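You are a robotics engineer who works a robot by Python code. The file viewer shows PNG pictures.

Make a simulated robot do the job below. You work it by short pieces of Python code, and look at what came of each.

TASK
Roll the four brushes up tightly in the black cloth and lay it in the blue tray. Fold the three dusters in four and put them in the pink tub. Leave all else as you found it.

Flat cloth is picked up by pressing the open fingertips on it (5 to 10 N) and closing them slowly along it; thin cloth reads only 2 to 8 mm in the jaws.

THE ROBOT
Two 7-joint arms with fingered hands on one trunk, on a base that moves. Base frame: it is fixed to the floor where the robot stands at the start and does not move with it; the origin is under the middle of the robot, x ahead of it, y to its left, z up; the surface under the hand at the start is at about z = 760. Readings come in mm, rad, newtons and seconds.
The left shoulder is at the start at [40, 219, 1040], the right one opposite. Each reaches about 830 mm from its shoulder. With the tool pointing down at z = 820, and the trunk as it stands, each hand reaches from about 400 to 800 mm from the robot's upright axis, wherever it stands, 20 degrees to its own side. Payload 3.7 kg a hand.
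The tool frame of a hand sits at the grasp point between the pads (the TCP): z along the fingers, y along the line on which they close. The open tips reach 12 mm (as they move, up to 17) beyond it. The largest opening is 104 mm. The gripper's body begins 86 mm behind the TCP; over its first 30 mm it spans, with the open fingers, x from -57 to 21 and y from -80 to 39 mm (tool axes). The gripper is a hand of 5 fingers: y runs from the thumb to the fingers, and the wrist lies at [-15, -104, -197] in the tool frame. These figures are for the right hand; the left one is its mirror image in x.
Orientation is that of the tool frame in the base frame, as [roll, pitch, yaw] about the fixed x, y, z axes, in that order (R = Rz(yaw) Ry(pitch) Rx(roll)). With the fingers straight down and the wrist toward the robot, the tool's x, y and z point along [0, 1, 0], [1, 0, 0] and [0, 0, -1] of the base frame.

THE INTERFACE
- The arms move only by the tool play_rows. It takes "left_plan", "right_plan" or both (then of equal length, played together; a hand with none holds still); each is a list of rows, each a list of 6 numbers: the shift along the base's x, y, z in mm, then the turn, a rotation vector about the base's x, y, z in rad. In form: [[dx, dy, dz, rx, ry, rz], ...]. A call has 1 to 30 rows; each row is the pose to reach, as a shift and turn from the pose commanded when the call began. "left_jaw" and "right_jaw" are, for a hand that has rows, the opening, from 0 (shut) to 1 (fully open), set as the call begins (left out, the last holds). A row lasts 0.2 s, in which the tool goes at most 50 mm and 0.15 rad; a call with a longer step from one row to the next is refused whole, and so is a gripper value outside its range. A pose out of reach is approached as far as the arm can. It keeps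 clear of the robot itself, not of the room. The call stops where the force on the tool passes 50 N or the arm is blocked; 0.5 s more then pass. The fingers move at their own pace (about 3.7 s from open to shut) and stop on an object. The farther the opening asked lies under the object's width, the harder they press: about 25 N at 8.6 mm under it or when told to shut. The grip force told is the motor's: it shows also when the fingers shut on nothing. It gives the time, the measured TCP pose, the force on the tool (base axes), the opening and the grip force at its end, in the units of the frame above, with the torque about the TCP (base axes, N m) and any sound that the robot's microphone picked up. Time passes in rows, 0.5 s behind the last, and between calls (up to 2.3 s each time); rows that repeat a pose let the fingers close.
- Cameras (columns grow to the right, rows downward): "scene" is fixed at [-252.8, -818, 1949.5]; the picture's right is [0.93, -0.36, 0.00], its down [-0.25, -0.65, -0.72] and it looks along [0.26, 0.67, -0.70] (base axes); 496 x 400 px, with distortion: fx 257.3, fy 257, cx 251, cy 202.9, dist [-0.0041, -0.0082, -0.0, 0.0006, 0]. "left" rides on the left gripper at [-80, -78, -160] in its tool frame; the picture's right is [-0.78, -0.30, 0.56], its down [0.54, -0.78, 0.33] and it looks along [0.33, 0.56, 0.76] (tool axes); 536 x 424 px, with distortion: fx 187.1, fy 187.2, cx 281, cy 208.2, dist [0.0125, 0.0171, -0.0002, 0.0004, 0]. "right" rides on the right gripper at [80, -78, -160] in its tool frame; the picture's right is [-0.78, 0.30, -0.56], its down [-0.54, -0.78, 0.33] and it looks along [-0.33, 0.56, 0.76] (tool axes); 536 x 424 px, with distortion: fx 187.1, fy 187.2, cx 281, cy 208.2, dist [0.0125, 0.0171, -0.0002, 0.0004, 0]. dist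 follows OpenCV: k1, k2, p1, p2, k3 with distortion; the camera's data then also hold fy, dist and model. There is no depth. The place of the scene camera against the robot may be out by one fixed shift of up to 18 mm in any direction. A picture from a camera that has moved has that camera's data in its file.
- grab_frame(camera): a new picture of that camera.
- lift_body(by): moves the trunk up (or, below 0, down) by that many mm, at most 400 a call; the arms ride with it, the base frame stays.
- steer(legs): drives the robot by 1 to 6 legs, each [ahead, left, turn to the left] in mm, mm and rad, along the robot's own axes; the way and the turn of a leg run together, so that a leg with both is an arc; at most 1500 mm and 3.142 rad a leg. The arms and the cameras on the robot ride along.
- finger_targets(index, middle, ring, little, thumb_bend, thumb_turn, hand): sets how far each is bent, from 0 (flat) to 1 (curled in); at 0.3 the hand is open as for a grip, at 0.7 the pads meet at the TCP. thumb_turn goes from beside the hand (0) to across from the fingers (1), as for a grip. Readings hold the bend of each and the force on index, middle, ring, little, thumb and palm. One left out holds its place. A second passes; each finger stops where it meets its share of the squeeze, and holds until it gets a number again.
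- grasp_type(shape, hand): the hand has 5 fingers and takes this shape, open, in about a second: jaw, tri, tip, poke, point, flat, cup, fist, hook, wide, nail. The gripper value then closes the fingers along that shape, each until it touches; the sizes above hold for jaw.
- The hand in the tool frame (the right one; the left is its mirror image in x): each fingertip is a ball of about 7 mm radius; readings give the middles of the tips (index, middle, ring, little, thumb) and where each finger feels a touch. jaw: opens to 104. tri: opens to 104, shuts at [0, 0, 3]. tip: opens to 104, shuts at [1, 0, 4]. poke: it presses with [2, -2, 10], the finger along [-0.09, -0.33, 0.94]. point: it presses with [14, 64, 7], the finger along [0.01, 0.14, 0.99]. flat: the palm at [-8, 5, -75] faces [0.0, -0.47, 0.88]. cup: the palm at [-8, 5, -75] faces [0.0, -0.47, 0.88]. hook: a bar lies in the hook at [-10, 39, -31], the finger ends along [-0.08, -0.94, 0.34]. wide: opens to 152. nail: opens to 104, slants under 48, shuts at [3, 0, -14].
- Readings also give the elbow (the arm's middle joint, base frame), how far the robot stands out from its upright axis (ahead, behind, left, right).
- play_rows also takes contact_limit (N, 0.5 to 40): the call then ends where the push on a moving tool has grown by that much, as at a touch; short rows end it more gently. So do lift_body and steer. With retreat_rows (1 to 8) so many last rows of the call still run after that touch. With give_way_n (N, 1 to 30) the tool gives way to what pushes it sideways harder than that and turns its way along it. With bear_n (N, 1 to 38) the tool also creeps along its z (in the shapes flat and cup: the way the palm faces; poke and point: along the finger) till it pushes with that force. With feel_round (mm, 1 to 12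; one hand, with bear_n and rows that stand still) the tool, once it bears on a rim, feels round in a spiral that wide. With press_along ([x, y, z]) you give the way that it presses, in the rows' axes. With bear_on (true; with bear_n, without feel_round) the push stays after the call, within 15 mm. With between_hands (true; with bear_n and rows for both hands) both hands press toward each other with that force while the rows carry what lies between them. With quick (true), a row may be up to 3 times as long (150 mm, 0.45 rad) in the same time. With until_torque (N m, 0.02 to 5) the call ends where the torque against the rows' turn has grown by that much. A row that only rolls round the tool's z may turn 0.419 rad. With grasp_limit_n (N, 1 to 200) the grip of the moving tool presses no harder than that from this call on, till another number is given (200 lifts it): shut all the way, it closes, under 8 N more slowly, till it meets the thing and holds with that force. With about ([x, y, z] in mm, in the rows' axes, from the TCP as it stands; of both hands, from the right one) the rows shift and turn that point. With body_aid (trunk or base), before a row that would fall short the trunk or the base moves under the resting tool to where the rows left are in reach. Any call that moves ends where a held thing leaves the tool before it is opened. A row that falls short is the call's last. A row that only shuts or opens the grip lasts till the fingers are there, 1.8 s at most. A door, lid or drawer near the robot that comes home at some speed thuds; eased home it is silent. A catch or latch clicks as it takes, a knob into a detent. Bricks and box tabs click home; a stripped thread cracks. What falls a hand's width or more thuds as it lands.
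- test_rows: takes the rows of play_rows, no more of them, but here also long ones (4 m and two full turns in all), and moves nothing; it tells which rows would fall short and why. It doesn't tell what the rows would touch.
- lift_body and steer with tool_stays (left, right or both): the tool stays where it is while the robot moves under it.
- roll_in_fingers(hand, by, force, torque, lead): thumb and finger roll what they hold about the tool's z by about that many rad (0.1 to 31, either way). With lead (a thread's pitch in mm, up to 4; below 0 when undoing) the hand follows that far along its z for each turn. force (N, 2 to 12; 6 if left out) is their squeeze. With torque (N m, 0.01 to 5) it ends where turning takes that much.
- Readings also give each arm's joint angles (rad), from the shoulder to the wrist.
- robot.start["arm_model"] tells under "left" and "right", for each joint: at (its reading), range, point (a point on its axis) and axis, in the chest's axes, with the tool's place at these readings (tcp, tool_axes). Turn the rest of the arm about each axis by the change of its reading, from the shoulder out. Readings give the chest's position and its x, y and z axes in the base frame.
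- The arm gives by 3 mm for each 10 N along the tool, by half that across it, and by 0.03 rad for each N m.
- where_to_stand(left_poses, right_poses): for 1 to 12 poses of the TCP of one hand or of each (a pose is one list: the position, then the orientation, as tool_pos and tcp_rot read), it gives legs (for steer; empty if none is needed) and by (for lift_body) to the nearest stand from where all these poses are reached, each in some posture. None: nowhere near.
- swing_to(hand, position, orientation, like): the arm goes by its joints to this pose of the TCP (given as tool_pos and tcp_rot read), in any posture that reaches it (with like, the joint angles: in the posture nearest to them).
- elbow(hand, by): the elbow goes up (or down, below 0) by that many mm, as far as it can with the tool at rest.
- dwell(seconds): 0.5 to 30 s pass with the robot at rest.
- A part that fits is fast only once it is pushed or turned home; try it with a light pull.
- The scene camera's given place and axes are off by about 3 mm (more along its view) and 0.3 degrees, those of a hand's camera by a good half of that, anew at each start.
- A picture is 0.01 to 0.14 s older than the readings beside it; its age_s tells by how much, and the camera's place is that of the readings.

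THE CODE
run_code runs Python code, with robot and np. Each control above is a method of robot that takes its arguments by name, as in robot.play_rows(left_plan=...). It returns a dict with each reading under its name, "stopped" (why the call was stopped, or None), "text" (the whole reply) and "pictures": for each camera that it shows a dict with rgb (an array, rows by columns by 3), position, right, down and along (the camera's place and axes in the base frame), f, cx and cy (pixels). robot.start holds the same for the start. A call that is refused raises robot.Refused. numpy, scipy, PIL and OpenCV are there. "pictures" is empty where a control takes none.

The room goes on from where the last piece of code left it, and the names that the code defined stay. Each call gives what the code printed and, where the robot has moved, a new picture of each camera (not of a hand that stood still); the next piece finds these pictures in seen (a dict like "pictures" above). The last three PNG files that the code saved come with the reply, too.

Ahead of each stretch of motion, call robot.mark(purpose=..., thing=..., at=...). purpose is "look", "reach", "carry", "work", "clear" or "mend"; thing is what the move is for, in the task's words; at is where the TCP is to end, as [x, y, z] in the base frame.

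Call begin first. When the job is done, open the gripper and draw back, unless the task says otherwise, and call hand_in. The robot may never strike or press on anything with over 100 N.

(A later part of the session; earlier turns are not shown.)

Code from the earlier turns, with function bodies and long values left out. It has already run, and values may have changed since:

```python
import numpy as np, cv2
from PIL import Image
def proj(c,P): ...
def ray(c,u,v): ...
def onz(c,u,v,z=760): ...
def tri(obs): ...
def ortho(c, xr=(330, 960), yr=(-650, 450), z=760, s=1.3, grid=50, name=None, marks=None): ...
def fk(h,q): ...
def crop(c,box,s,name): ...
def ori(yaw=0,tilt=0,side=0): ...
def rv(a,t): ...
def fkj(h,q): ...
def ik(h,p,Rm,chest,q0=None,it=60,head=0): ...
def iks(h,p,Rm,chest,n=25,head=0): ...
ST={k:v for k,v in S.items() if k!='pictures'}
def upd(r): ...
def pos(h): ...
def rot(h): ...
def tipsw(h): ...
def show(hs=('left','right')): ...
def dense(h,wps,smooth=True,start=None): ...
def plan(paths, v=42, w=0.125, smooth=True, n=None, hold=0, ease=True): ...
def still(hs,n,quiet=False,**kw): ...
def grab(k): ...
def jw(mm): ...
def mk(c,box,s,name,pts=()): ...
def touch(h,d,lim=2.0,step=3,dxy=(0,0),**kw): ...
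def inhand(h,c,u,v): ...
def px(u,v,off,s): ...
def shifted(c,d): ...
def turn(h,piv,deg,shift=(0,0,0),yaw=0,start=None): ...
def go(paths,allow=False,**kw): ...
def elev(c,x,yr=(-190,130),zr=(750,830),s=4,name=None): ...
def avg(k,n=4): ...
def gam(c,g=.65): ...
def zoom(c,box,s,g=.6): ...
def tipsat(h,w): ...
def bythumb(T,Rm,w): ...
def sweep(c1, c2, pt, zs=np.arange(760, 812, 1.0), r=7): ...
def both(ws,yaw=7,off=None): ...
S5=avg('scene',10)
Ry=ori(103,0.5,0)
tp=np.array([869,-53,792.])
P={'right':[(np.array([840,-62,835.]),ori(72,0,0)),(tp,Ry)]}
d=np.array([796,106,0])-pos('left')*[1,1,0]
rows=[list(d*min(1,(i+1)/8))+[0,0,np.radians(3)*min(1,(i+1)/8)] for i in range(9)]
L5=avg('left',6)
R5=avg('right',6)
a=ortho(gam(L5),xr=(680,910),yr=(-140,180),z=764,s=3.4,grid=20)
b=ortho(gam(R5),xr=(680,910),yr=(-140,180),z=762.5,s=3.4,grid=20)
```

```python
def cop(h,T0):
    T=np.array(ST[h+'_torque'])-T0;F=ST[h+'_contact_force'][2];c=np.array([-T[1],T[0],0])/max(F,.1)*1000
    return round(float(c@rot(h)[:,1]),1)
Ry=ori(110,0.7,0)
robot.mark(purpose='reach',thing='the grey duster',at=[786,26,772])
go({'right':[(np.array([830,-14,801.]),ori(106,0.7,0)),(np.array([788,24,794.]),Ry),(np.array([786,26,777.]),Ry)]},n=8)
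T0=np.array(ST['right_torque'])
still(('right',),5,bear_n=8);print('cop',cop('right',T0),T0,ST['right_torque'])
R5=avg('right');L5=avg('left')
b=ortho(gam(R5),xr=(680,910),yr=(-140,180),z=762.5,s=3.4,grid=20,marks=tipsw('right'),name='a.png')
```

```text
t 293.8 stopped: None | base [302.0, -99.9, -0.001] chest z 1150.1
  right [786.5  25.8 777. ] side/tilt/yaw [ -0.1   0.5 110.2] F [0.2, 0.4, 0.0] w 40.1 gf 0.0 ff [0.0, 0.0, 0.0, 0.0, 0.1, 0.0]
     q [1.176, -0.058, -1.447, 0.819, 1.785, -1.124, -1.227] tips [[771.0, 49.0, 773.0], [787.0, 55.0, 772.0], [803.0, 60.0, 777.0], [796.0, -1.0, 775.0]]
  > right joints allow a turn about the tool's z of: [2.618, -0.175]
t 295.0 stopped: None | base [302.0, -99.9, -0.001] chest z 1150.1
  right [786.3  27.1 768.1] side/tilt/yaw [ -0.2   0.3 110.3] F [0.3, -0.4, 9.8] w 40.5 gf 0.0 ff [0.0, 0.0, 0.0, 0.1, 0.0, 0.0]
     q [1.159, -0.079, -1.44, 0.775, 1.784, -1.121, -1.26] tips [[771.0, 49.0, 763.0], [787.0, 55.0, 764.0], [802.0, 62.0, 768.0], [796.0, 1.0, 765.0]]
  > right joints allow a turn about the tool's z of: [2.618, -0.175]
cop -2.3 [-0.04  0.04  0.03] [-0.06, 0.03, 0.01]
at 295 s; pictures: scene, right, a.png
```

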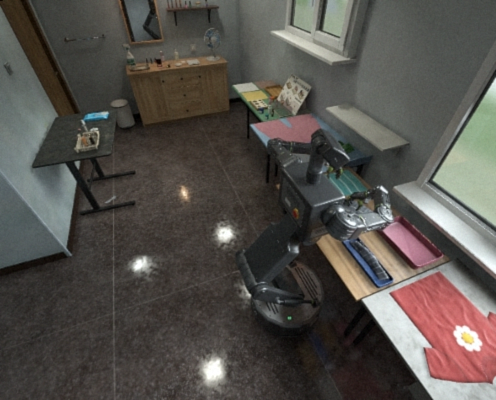

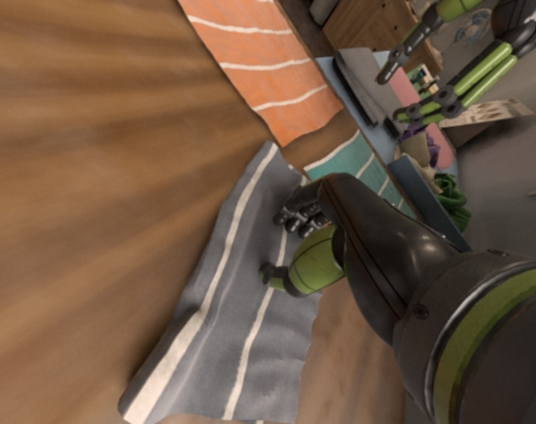

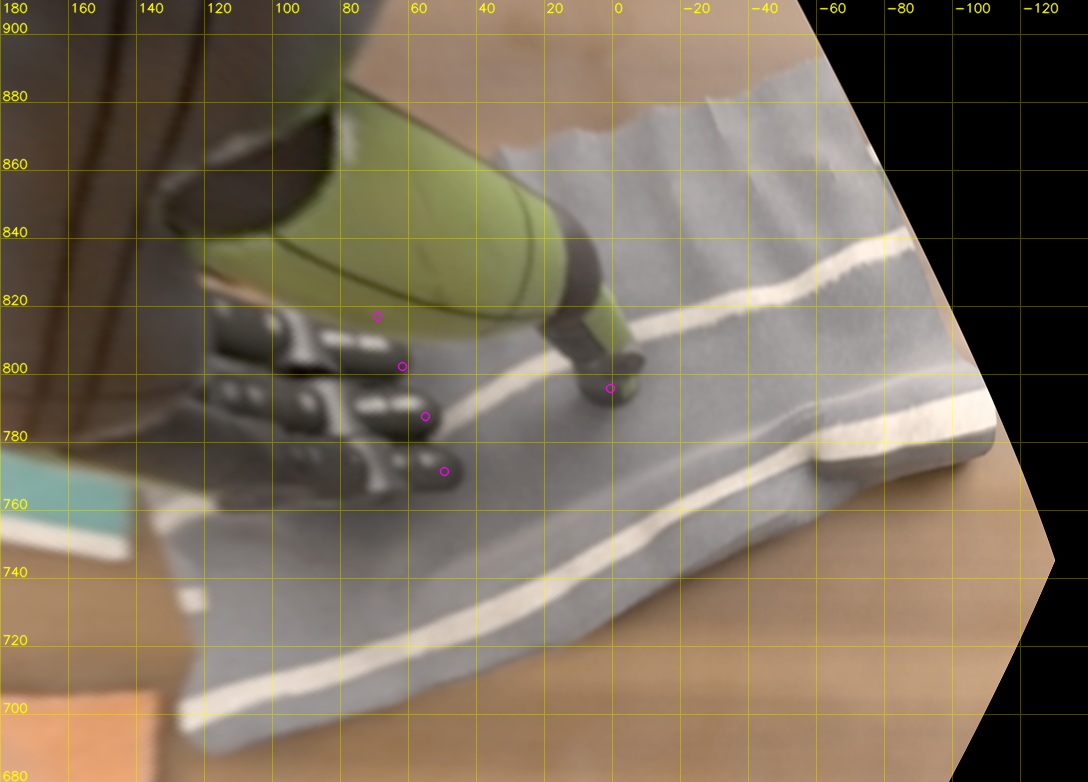

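```python
robot.mark(purpose='work',thing='the grey duster',at=[786,26,900])
still(('right',),11,bear_n=8,right_jaw=0,grasp_limit_n=7);print(ST['right_fingertips'])
R4=avg('right');L4=avg('left')
go({'right':[(pos('right')+[0,0,42],None)]},n=5,allow=True);print(ST['right_fingertips'])
R5=avg('right');L5=avg('left')
Image.fromarray(np.vstack([np.hstack([zoom(R4,(120,120,380,420),3,.8),zoom(R5,(120,120,380,420),3,.8)]),np.hstack([zoom(L4,(310,30,505,230),4,.8),zoom(L5,(310,30,505,230),4,.8)])])).save('b.png')
```

```text
t 299.8 stopped: None | base [302.0, -99.9, -0.001] chest z 1150.0
  right [786.3  27.5 769.3] side/tilt/yaw [ -0.2   0.3 110.3] F [-0.4, 0.8, 7.6] w 0.0 gf 6.9 ff [0.1, 0.0, 0.0, 0.1, 0.1, 0.0]
     q [1.161, -0.077, -1.436, 0.78, 1.78, -1.122, -1.255] tips [[780.0, 29.0, 764.0], [795.0, 36.0, 765.0], [812.0, 37.0, 769.0], [790.0, 17.0, 765.0]]
  > right joints allow a turn about the tool's z of: [2.618, -0.175]
[[5.6, 4.2, 4.9], [-11.2, 4.8, 4.4], [-27.2, -0.2, 0.1], [-43.6, 2.2, -12.5], [0.0, -11.5, 4.1]]
t 301.9 stopped: None | base [302.0, -99.9, -0.001] chest z 1150.0
  right [785.4  26.1 806.2] side/tilt/yaw [ -0.1   0.5 110.2] F [0.1, 0.3, -0.1] w 0.0 gf 6.8 ff [0.0, 0.0, 0.1, 0.0, 0.1, 0.1]
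     q [1.211, -0.03, -1.417, 0.901, 1.766, -1.157, -1.154] tips [[778.0, 29.0, 801.0], [796.0, 32.0, 802.0], [811.0, 35.0, 806.0], [790.0, 16.0, 802.0]]
  > right joints allow a turn about the tool's z of: [2.618, -0.349]
[[5.9, 5.2, 5.4], [-11.8, 2.2, 4.0], [-27.2, -0.2, 0.1], [-43.6, 2.2, -12.5], [-0.8, -10.6, 3.8]]
at 302 s; pictures: scene, right, b.png
```

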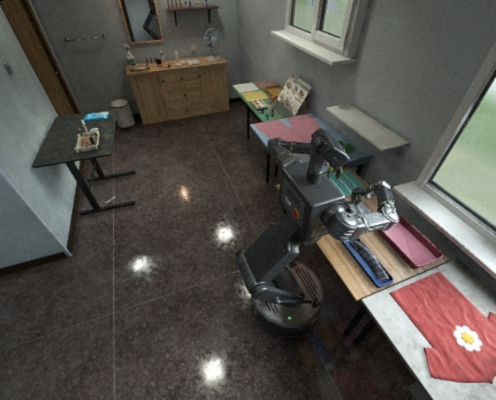

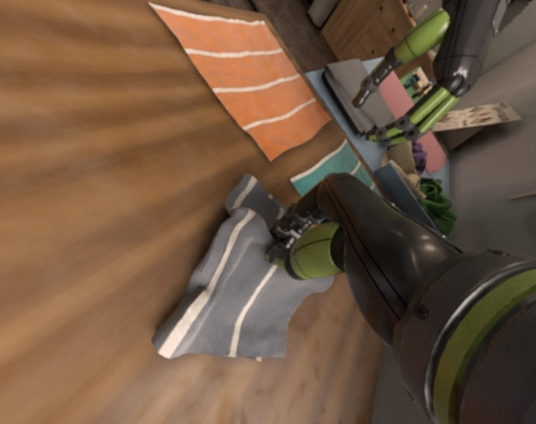

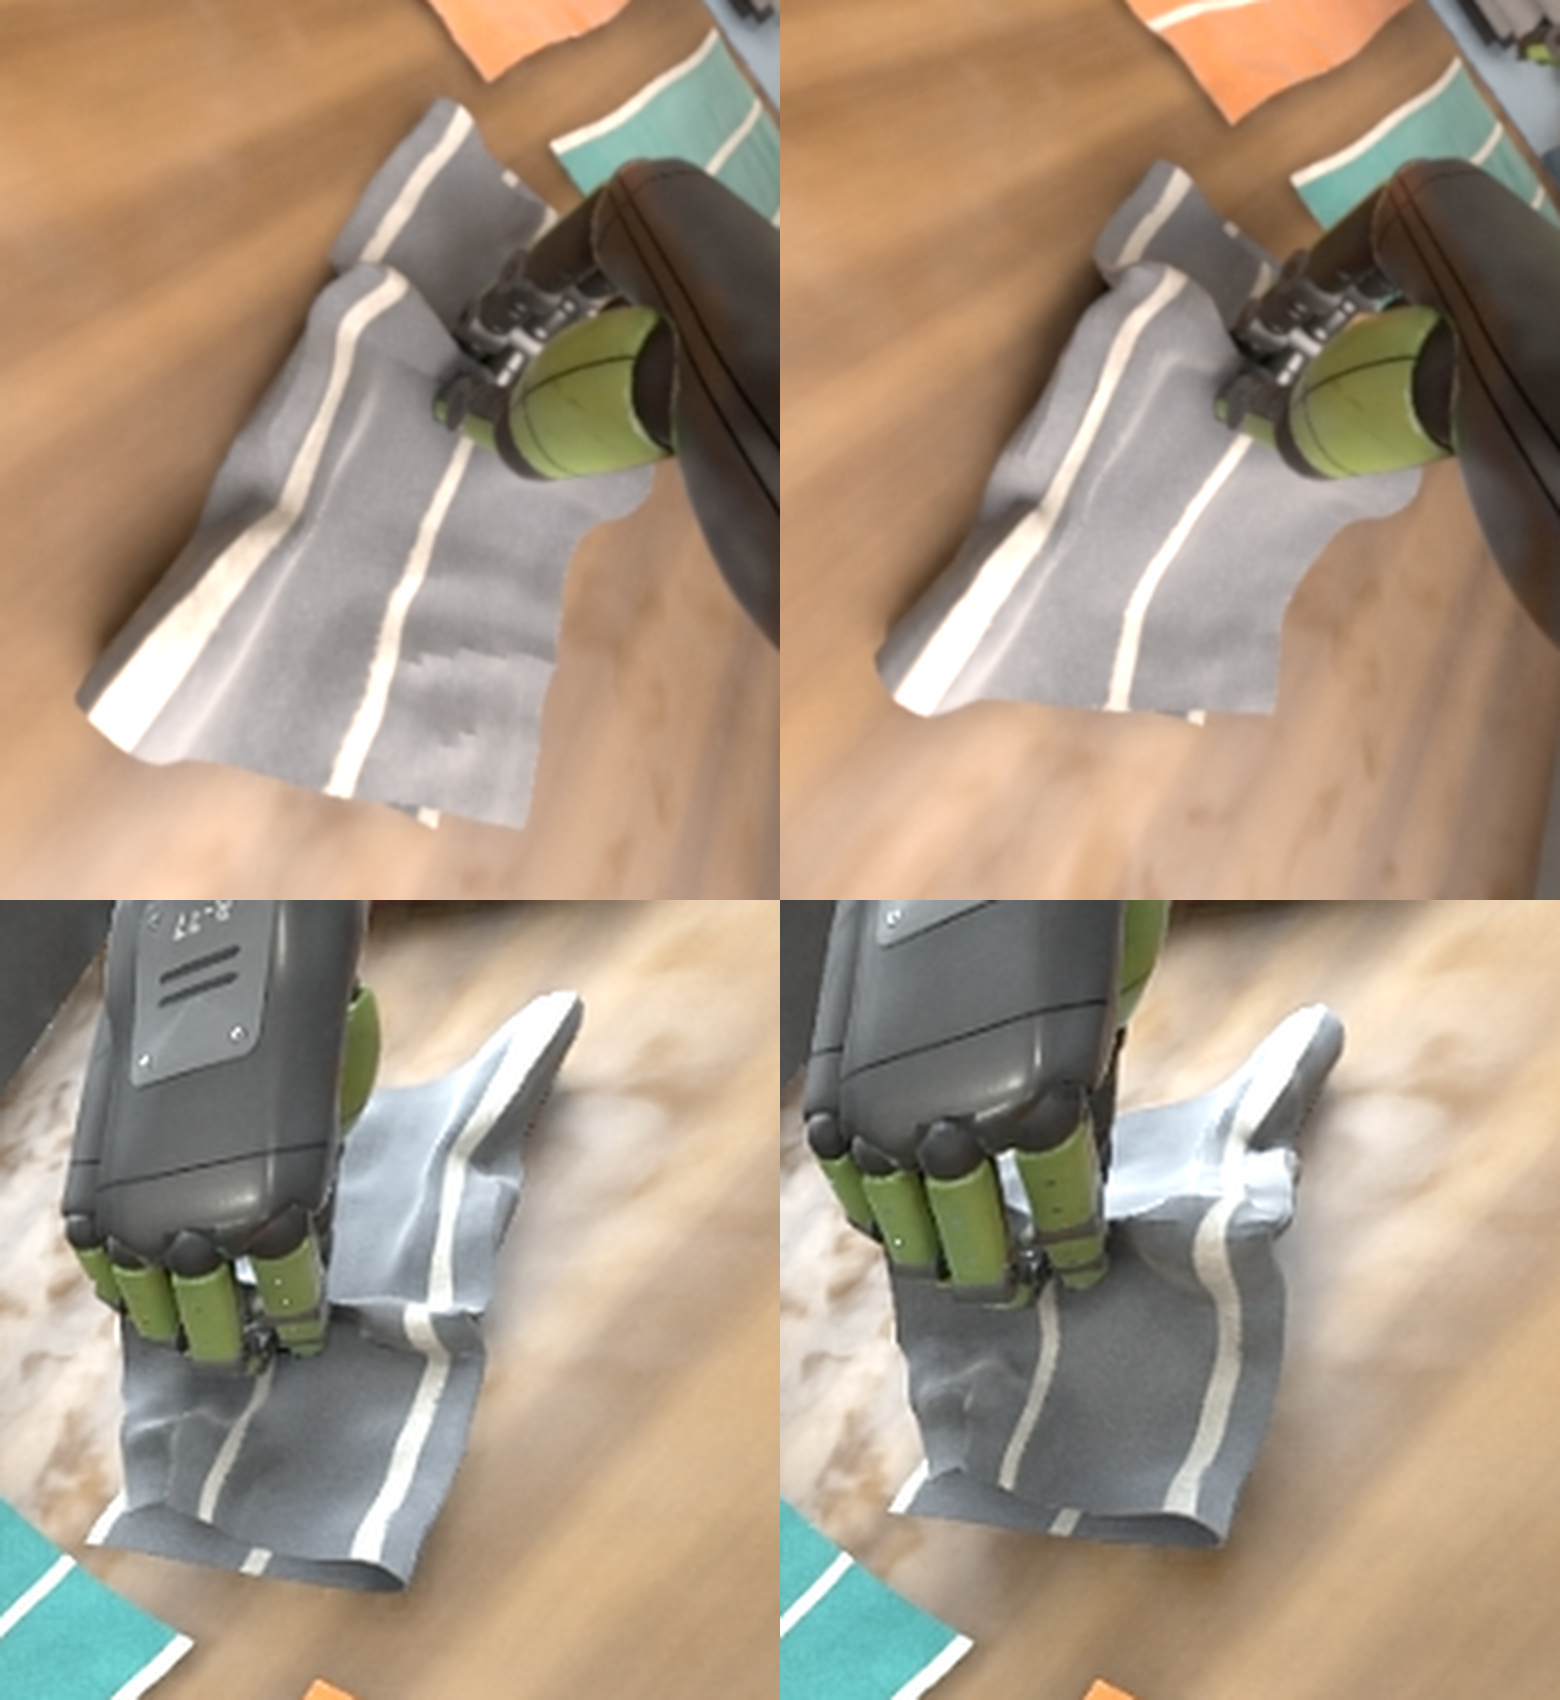

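```python
show()
robot.mark(purpose='work',thing='the grey duster',at=[800,0,905])
go({'right':[(np.array([788,24,860.]),ori(108,0,0)),(np.array([800,10,908.]),ori(100,0,0))]},n=9,allow=True);print(ST['right_fingertips'])
R5=avg('right');L5=avg('left');S5=avg('scene',8)
Image.fromarray(np.hstack([zoom(R5,(140,140,380,380),3,.8),zoom(L5,(330,0,536,206),3,.8)[:618].repeat(1,0)[np.minimum(np.arange(720),617)]])).save('b.png')
Image.fromarray(zoom(S5,(330,165,420,245),10,.8)).save('a.png')
```

```text
t 301.9 stopped: None | base [302.0, -99.9, -0.001] chest z 1150.0
  left [744.3 235.7 878.1] side/tilt/yaw [ -0.1   0.2 -25. ] F [0.2, 0.3, -0.2] w 38.4 gf 0.1 ff [0.0, 0.0, 0.0, 0.0, 0.0, 0.0]
     q [0.431, 1.332, -0.538, 2.007, 1.253, -0.939, 0.134] tips [[767.0, 219.0, 874.0], [773.0, 233.0, 874.0], [781.0, 249.0, 878.0], [719.0, 248.0, 876.0]]
  right [785.4  26.1 806.2] side/tilt/yaw [ -0.1   0.5 110.2] F [0.1, 0.3, -0.1] w 0.0 gf 6.8 ff [0.0, 0.0, 0.1, 0.0, 0.1, 0.1]
     q [1.211, -0.03, -1.417, 0.901, 1.766, -1.157, -1.154] tips [[778.0, 29.0, 801.0], [796.0, 32.0, 802.0], [811.0, 35.0, 806.0], [790.0, 16.0, 802.0]]
  > right joints allow a turn about the tool's z of: [2.618, -0.349]
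t 304.0 stopped: None | base [302.0, -99.9, -0.001] chest z 1149.8
  right [800.7   9.9 908.1] side/tilt/yaw [ -0.1  -0.1 100. ] F [0.1, 0.5, 0.1] w 0.0 gf 7.5 ff [0.0, 0.0, 0.0, 0.0, 0.0, 0.0]
     q [1.37, 0.098, -1.372, 1.126, 1.77, -1.171, -0.822] tips [[794.0, 14.0, 903.0], [812.0, 14.0, 904.0], [828.0, 14.0, 908.0], [803.0, -0.0, 904.0]]
  > right joints allow a turn about the tool's z of: [2.793, -0.698]
[[5.9, 5.2, 5.4], [-11.8, 2.2, 4.0], [-27.2, -0.2, 0.1], [-43.6, 2.2, -12.5], [-0.8, -10.6, 3.8]]
at 305 s; pictures: scene, right, b.png, a.png
```

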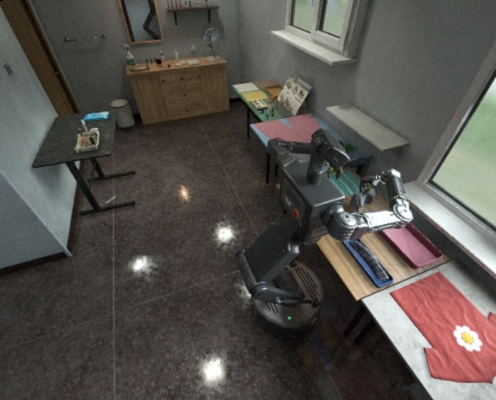

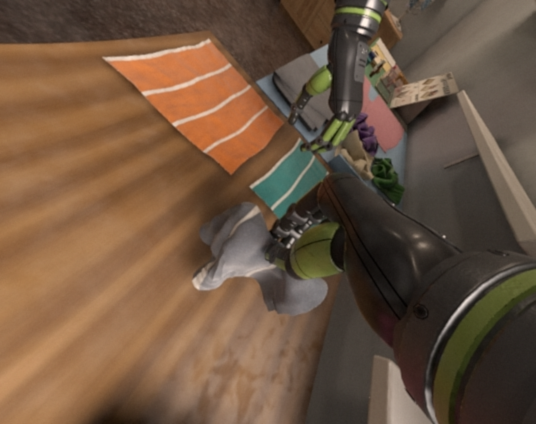

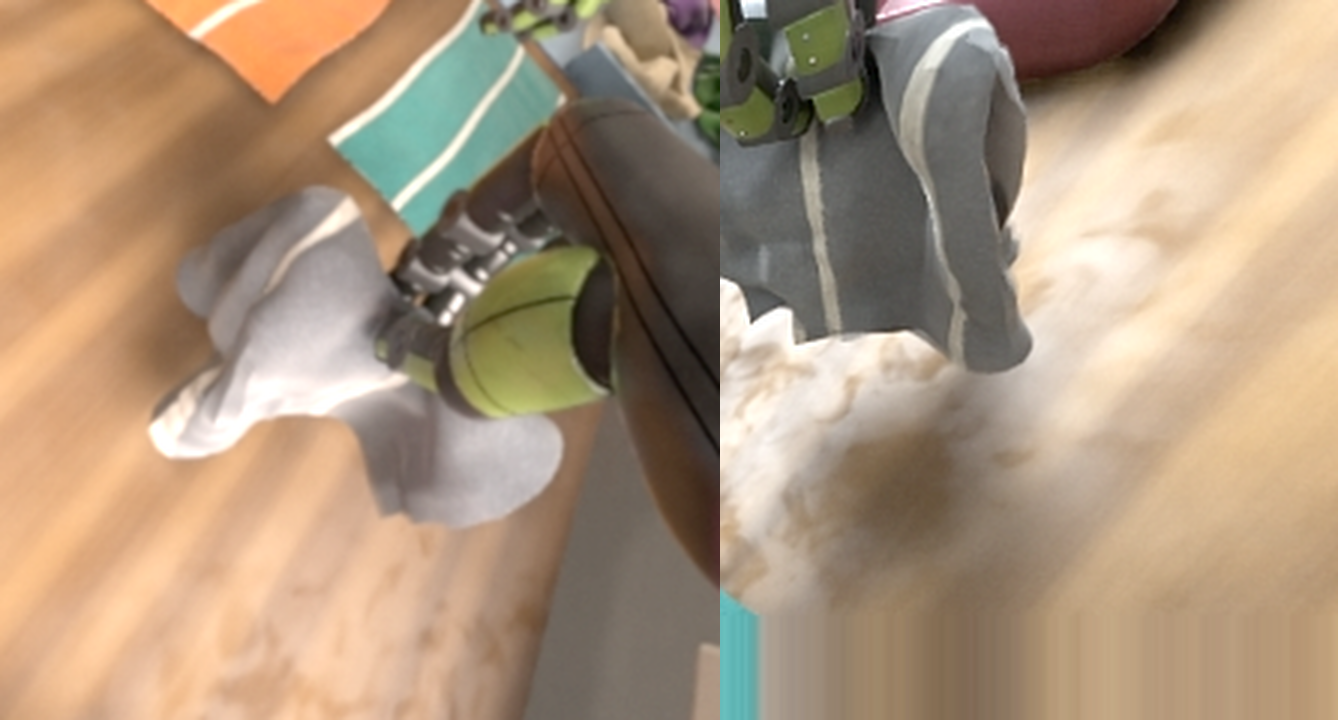

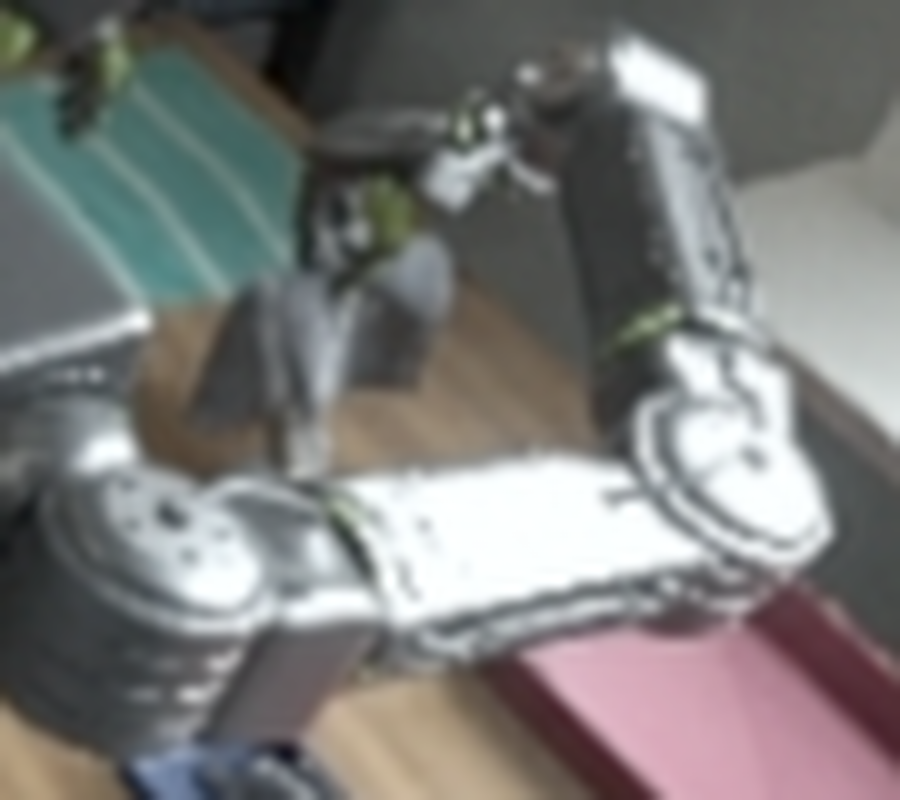

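```python
P={'right':[(np.array([825,-60,945.]),ori(96,3,0)),(np.array([875,-280,955.]),ori(90,10,0)),(np.array([886,-470,948.]),ori(90,16,0)),(np.array([886,-492,922.]),ori(90,18,0))]}
go(P,test=True)
for p,t in (((886,-492,922),18),((886,-450,900),22),((886,-325,783),35)):
    e,q,el,m=ik('right',p,ori(90,t,0),np.array(ST['chest position']),ST['right_joint angles']);print(p,t,round(e),q.round(2),round(m,2),el.round())
robot.mark(purpose='carry',thing='the grey duster',at=[886,-325,783])
go(P,v=38,allow=True)
R5=avg('right');S5=avg('scene',8)
a=ortho(gam(R5),xr=(770,1010),yr=(-540,-140),z=810,s=2.6,grid=20,marks=[pos('right')],name='a.png')
Image.fromarray(zoom(S5,(370,190,470,290),9,.8)).save('b.png')
```

```text
15 rows every row is in reach
right fingertips at the last pose, as now bent (base frame): [[880.0, -489.0, 916.0], [897.0, -490.0, 917.0], [913.0, -492.0, 922.0], [929.0, -486.0, 933.0], [886.0, -504.0, 922.0]]
(886, -492, 922) 18 0 [ 1.48  0.64 -1.31  0.58  1.69 -1.64 -1.62] 0.37 [ 610. -490. 1131.]
(886, -450, 900) 22 0 [ 1.44  0.65 -1.36  0.79  1.66 -1.55 -1.44] 0.45 [ 608. -492. 1120.]
(886, -325, 783) 35 0 [ 1.25  0.36 -1.4   0.83  1.35 -1.39 -1.11] 0.62 [ 635. -409. 1058.]
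t 309.7 stopped: None | base [302.0, -99.9, -0.001] chest z 1151.8
  right [ 886.7 -491.8  921.9] side/tilt/yaw [-0.2 18.1 89.7] F [0.1, 0.7, 0.1] w 0.0 gf 7.1 ff [0.0, 0.0, 0.0, 0.0, 0.0, 0.1]
     q [1.482, 0.663, -1.339, 0.628, 1.716, -1.623, -1.595] tips [[881.0, -489.0, 915.0], [899.0, -491.0, 917.0], [914.0, -492.0, 922.0], [887.0, -503.0, 922.0]]
  > right joints allow a turn about the tool's z of: [3.84, -0.175]
at 310 s; pictures: scene, right, a.png, b.png
```

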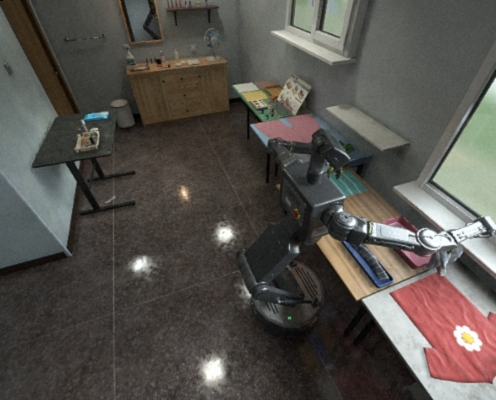

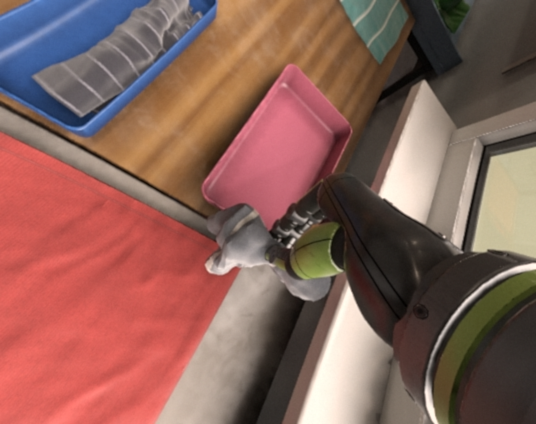

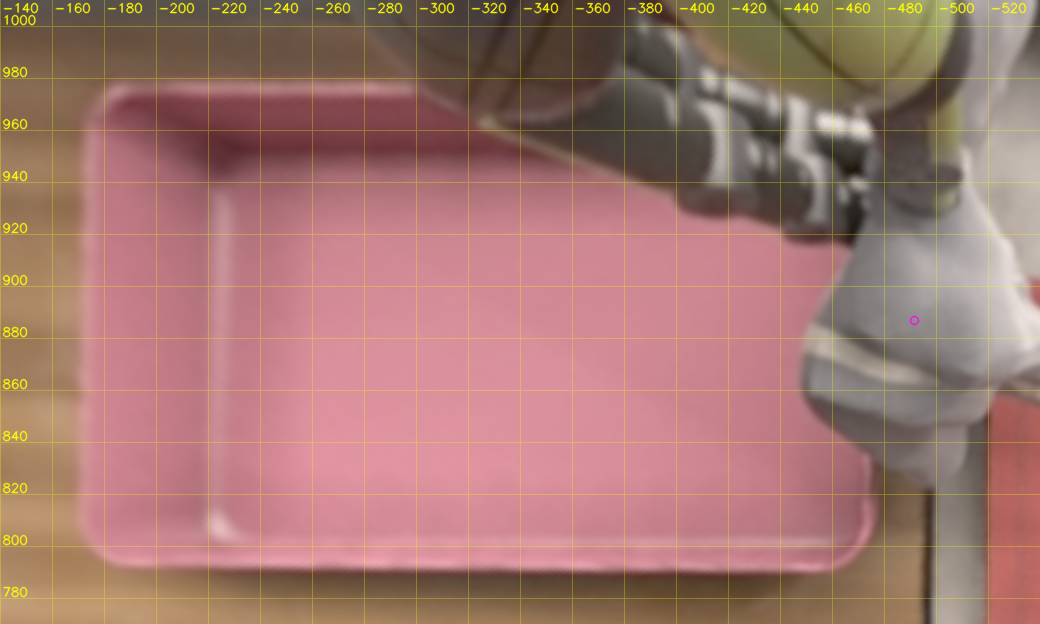

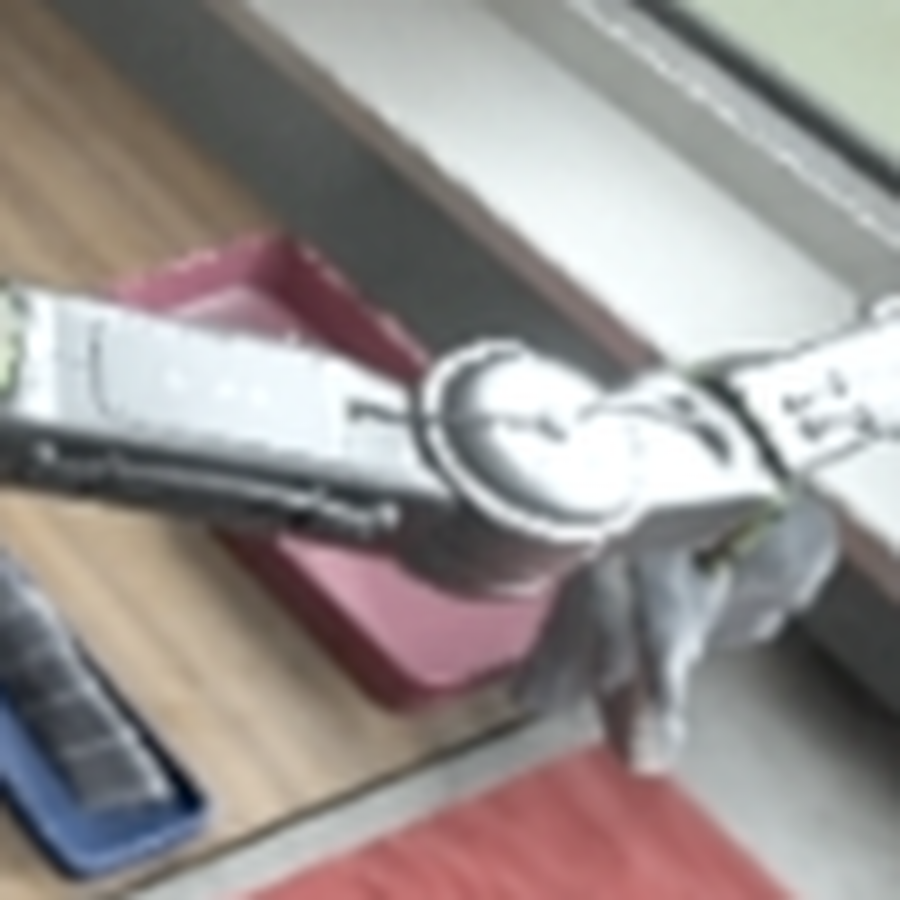

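```python
W=[((885,-488,905),19),((885,-450,890),22),((885,-408,855),27),((885,-368,814),32),((885,-342,792),35),((885,-325,784),35)]
go({'right':[(np.array(p,float),ori(90,t,0)) for p,t in W]},n=13,allow=True)
R5=avg('right',6);S5=avg('scene',8)
a=ortho(gam(R5),xr=(780,1000),yr=(-500,-260),z=767,s=4,grid=20,marks=[pos('right')],name='a.png')
Image.fromarray(zoom(R5,(150,150,400,400),4,.8)).save('c.png')
Image.fromarray(zoom(S5,(370,200,460,290),10,.8)).save('b.png')
```

```text
t 313.6 stopped: None | base [302.0, -99.9, -0.001] chest z 1150.9
  right [ 884.4 -325.2  784.5] side/tilt/yaw [ 0.3 34.9 90.4] F [0.1, 0.6, 0.3] w 0.0 gf 6.9 ff [0.1, 0.1, 0.0, 0.0, 0.1, 0.0]
     q [1.316, 0.38, -1.571, 0.859, 1.487, -1.33, -1.089] tips [[878.0, -324.0, 777.0], [896.0, -326.0, 780.0], [912.0, -325.0, 784.0], [885.0, -336.0, 787.0]]
  > right joints allow a turn about the tool's z of: [2.967, -0.349]
at 314 s; pictures: scene, right, a.png, c.png, b.png
```

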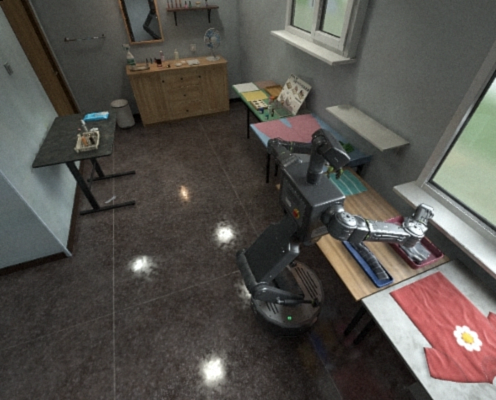

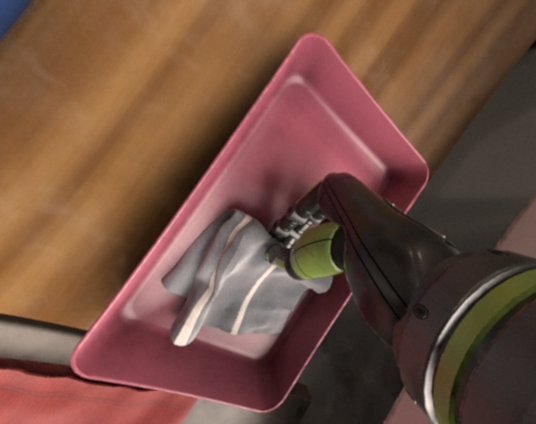

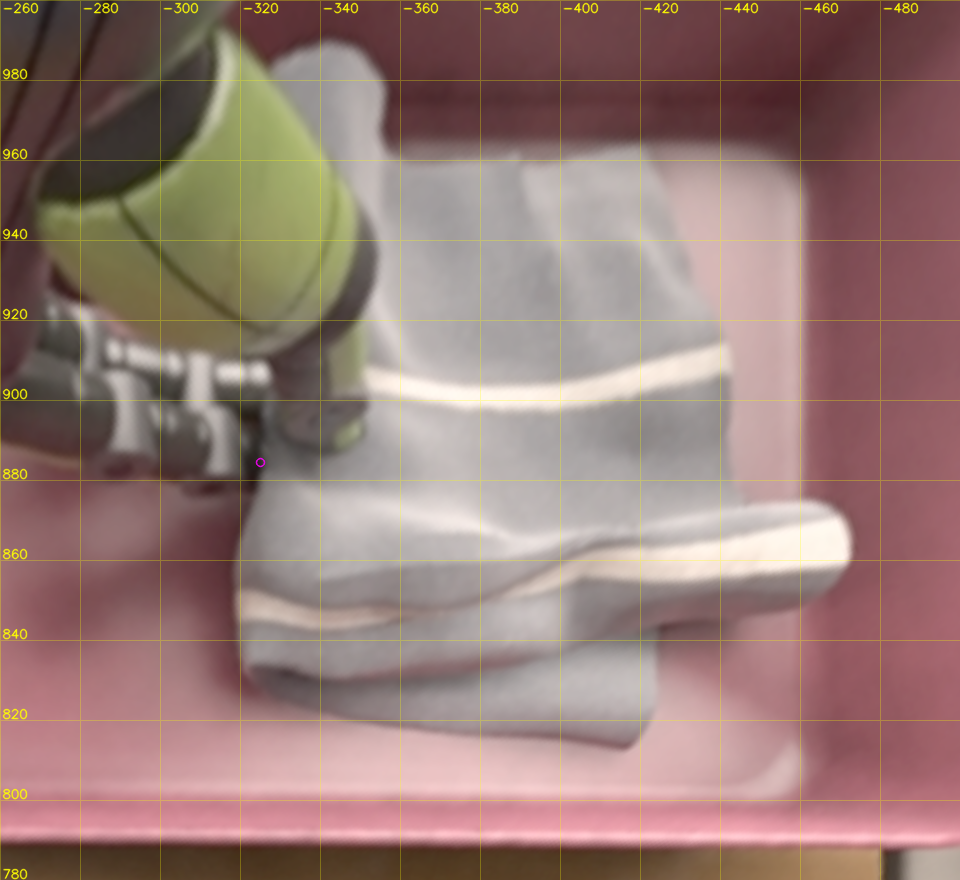

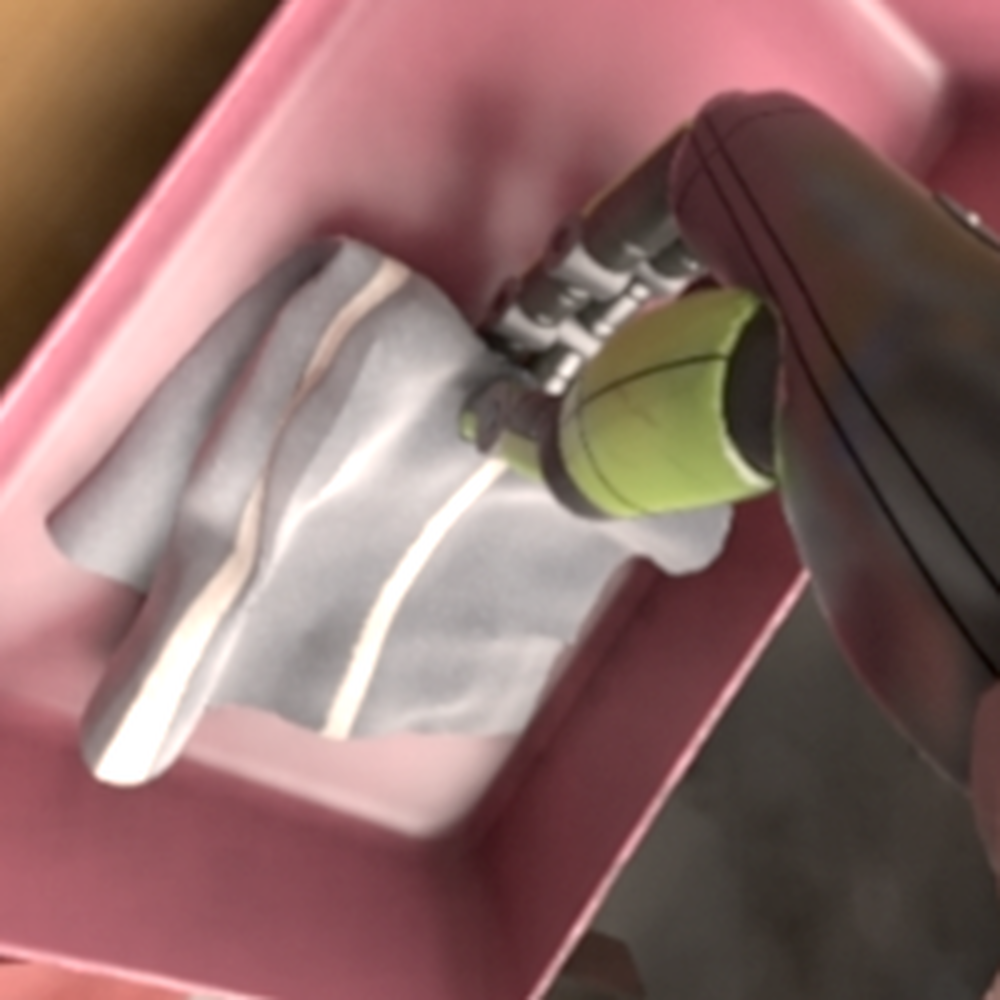

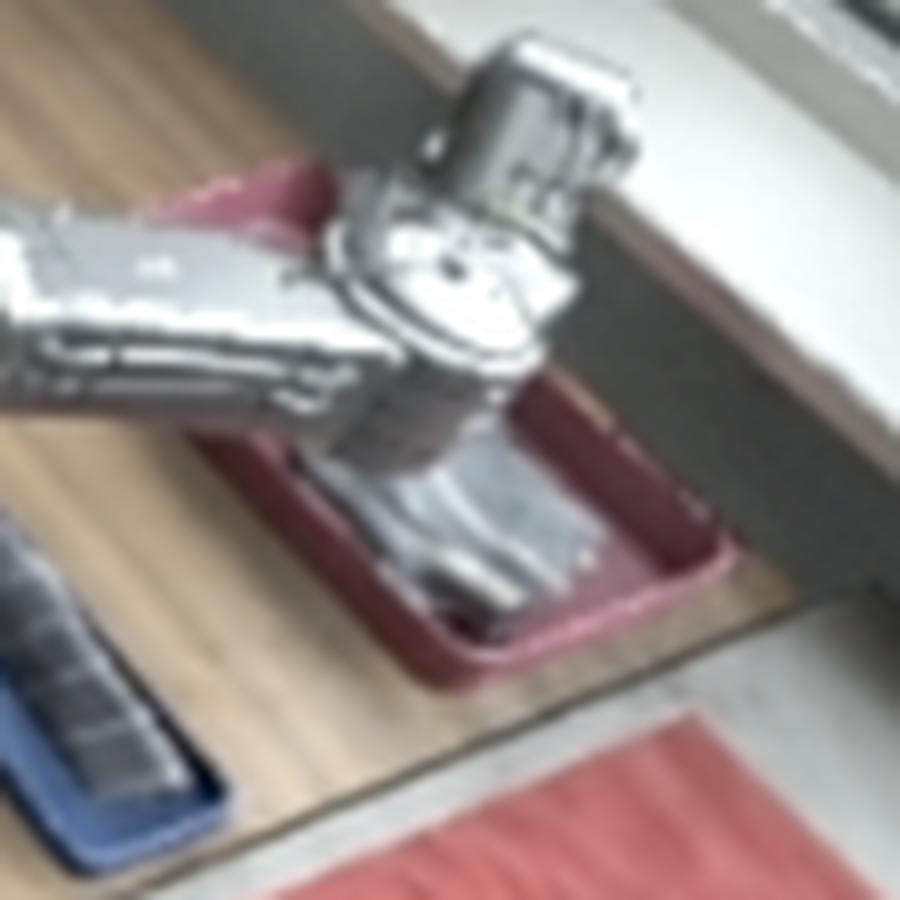

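```python
show()
cs=avg('scene',4);cr=avg('right',3)
Image.fromarray(cv2.resize(gam(cr)['rgb'],None,fx=2.2,fy=2.2,interpolation=cv2.INTER_CUBIC)).save('a.png')
Image.fromarray(cv2.resize(cs['rgb'],None,fx=3,fy=3,interpolation=cv2.INTER_CUBIC)).save('b.png')
ortho(gam(cr),(760,1010),(-500,-150),765,3,25,'c.png')
```

```text
t 313.6 stopped: None | base [302.0, -99.9, -0.001] chest z 1150.9
  left [744.5 235.6 878. ] side/tilt/yaw [ -0.1   0.2 -25. ] F [0.1, 0.2, 0.4] w 38.4 gf 0.0 ff [0.1, 0.0, 0.0, 0.0, 0.1, 0.0]
     q [0.428, 1.335, -0.538, 2.004, 1.257, -0.932, 0.131] tips [[767.0, 219.0, 874.0], [773.0, 233.0, 874.0], [782.0, 249.0, 878.0], [719.0, 247.0, 875.0]]
  right [ 884.4 -325.2  784.5] side/tilt/yaw [ 0.3 34.9 90.4] F [0.1, 0.6, 0.3] w 0.0 gf 6.9 ff [0.1, 0.1, 0.0, 0.0, 0.1, 0.0]
     q [1.316, 0.38, -1.571, 0.859, 1.487, -1.33, -1.089] tips [[878.0, -324.0, 777.0], [896.0, -326.0, 780.0], [912.0, -325.0, 784.0], [885.0, -336.0, 787.0]]
  > right joints allow a turn about the tool's z of: [2.967, -0.349]
at 314 s; pictures: a.png, b.png, c.png
```

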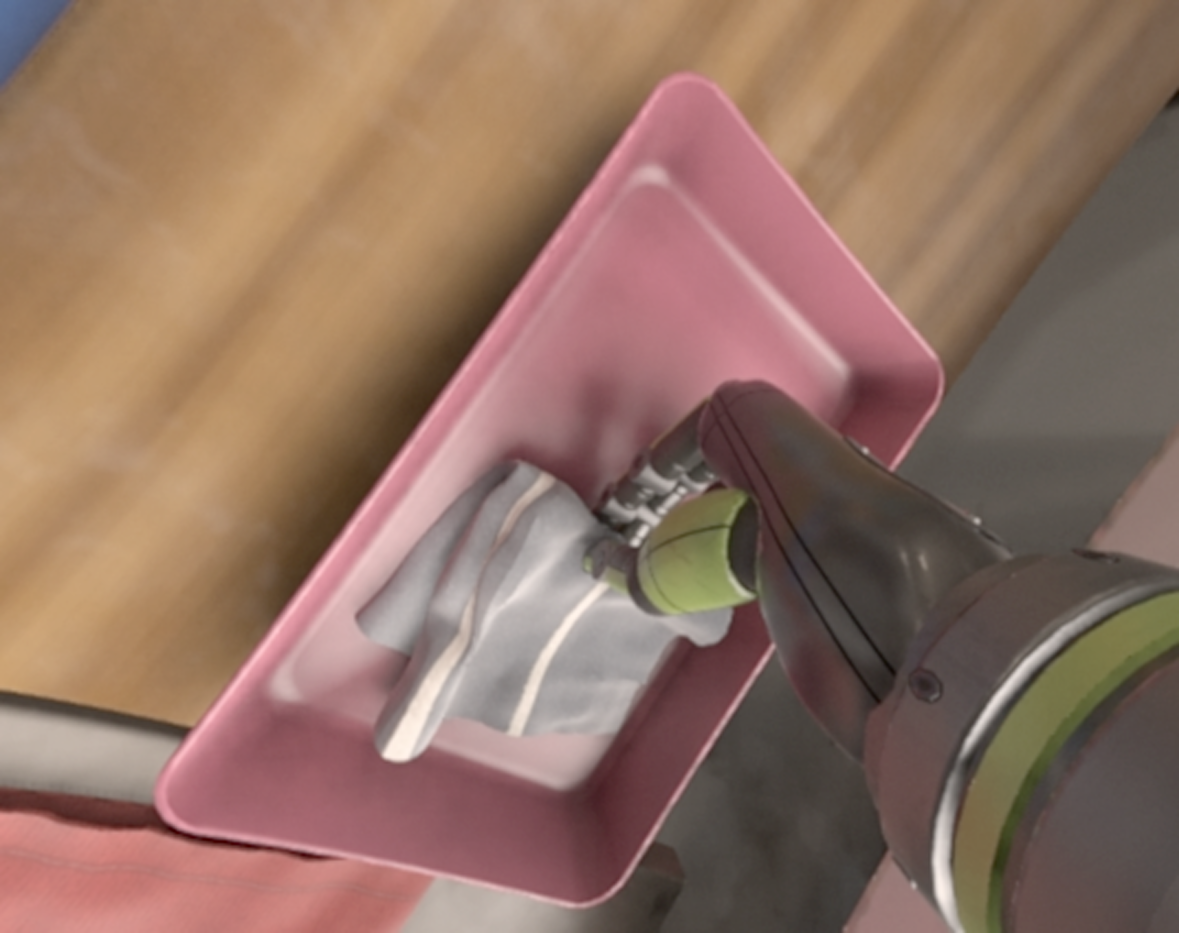

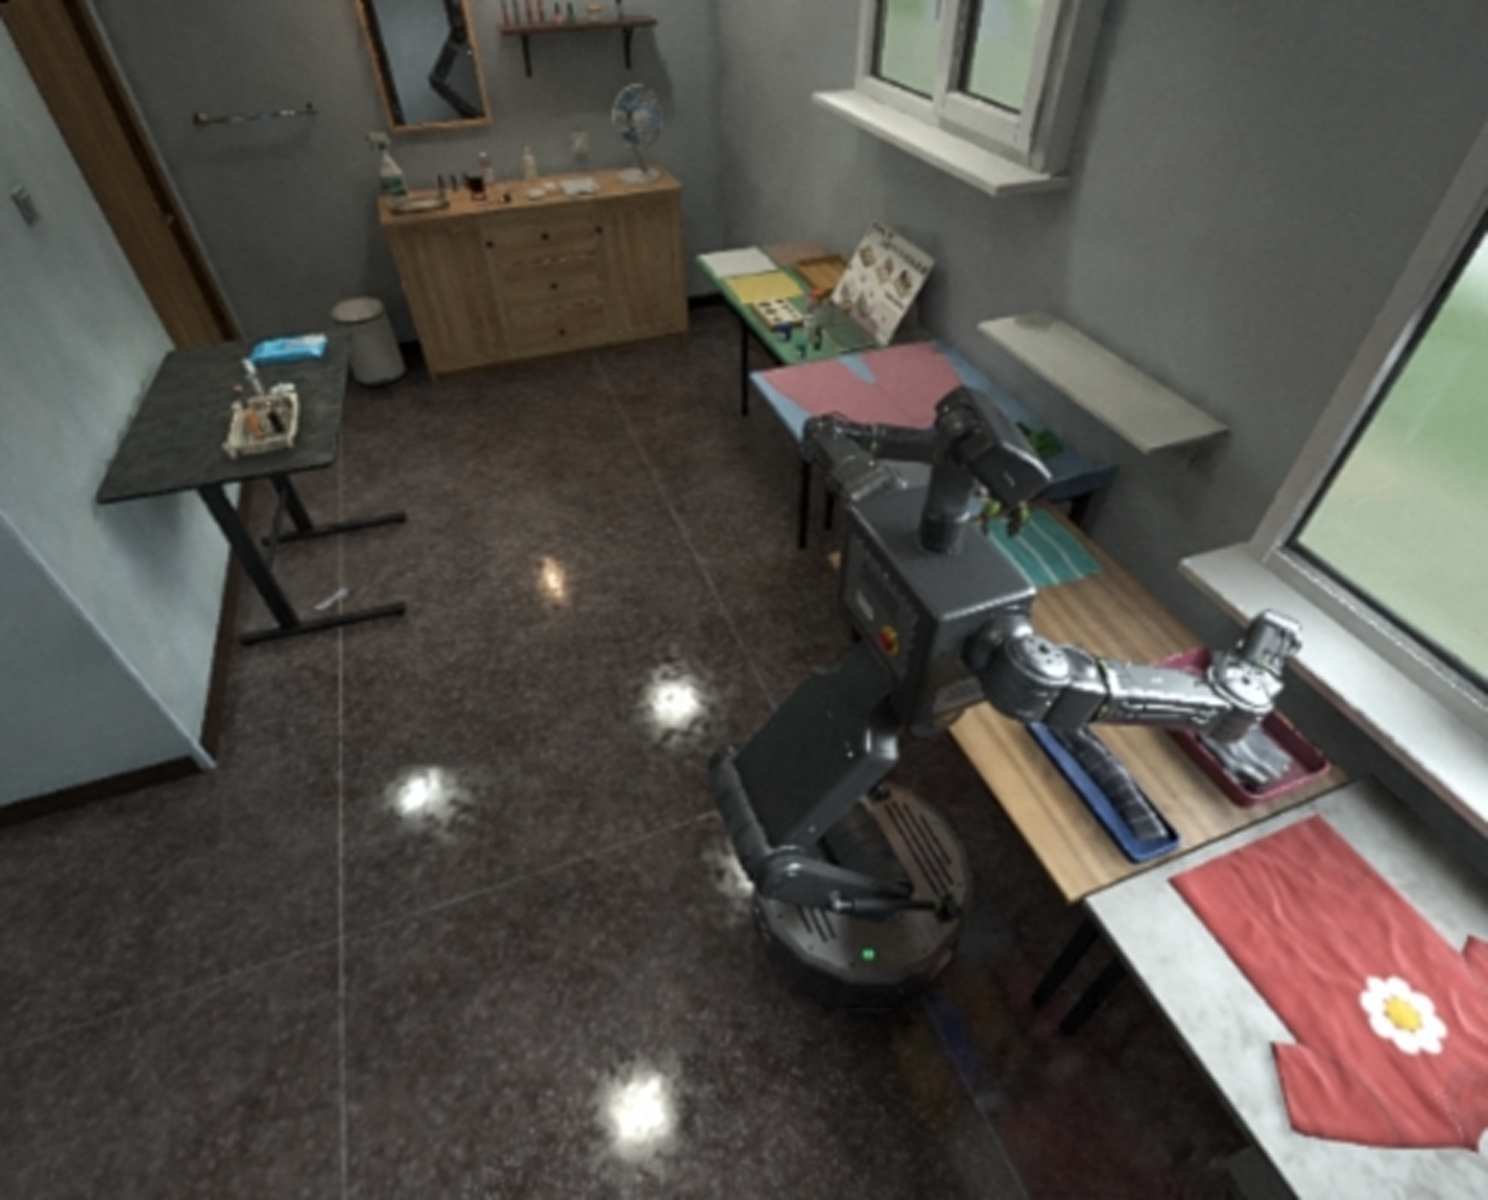

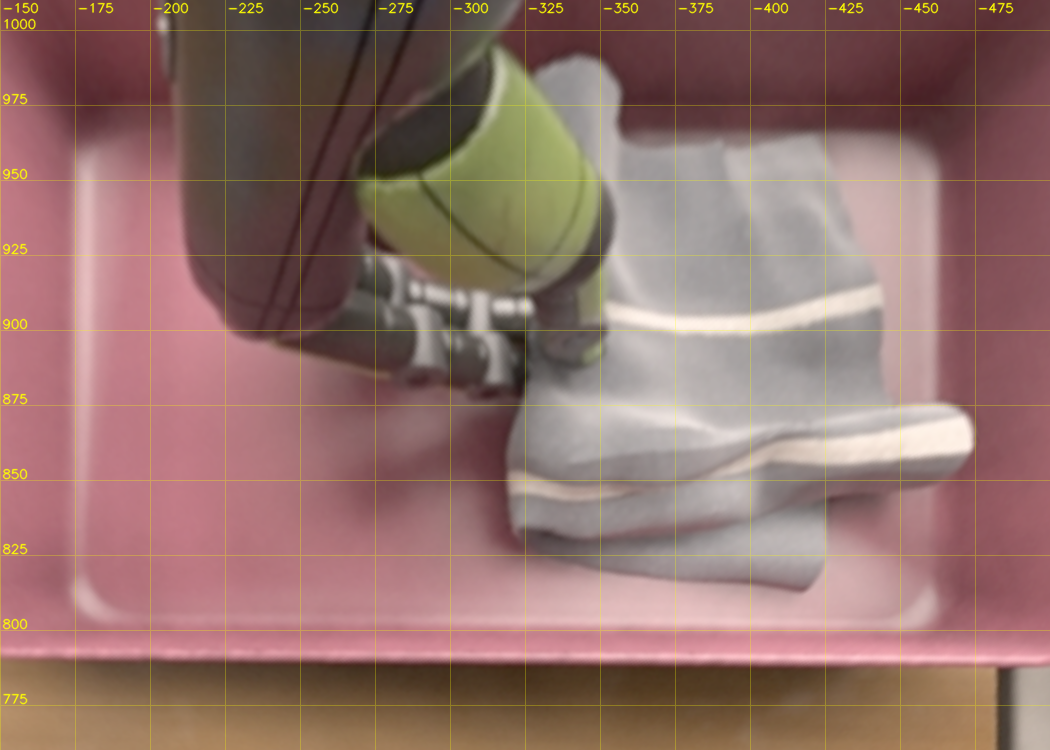

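```python
robot.mark(purpose='clear',thing='the grey duster',at=[884,-285,845])
R=ori(90,35)
p=pos('right')
rows=[[0,0,1,0,0,0],[0,1,3,0,0,0],[0,2,4,0,0,0],[0,3,5,0,0,0],[0,5,6,0,0,0],[0,10,9,0,0,0],[0,18,15,0,0,0],[0,28,26,0,0,0],[0,36,42,0,0,0],[0,40,58,0,0,0]]
r=upd(robot.play_rows(right_plan=rows,right_jaw=jw(24)));show(('right',))
cr2=avg('right',3)
Image.fromarray(cv2.resize(gam(cr2)['rgb'],None,fx=2.2,fy=2.2,interpolation=cv2.INTER_CUBIC)).save('a.png')
ortho(gam(cr2),(760,1010),(-500,-150),765,3,25,'c.png')
cs=avg('scene',4);mk(gam(cs),(370,190,470,290),8,'b.png')
```

```text
t 316.0 stopped: None | base [302.0, -99.9, -0.001] chest z 1149.9
  right [ 884.3 -285.1  842.6] side/tilt/yaw [ 0.2 34.9 90.3] F [0.2, 0.5, 0.3] w 24.5 gf 0.1 ff [0.0, 0.1, 0.1, 0.0, 0.1, 0.0]
     q [1.422, 0.349, -1.578, 0.941, 1.524, -1.421, -0.979] tips [[879.0, -272.0, 828.0], [896.0, -272.0, 828.0], [911.0, -269.0, 831.0], [885.0, -304.0, 851.0]]
  > right joints allow a turn about the tool's z of: [3.142, -0.349]
at 316 s; pictures: scene, right, a.png, c.png, b.png
```

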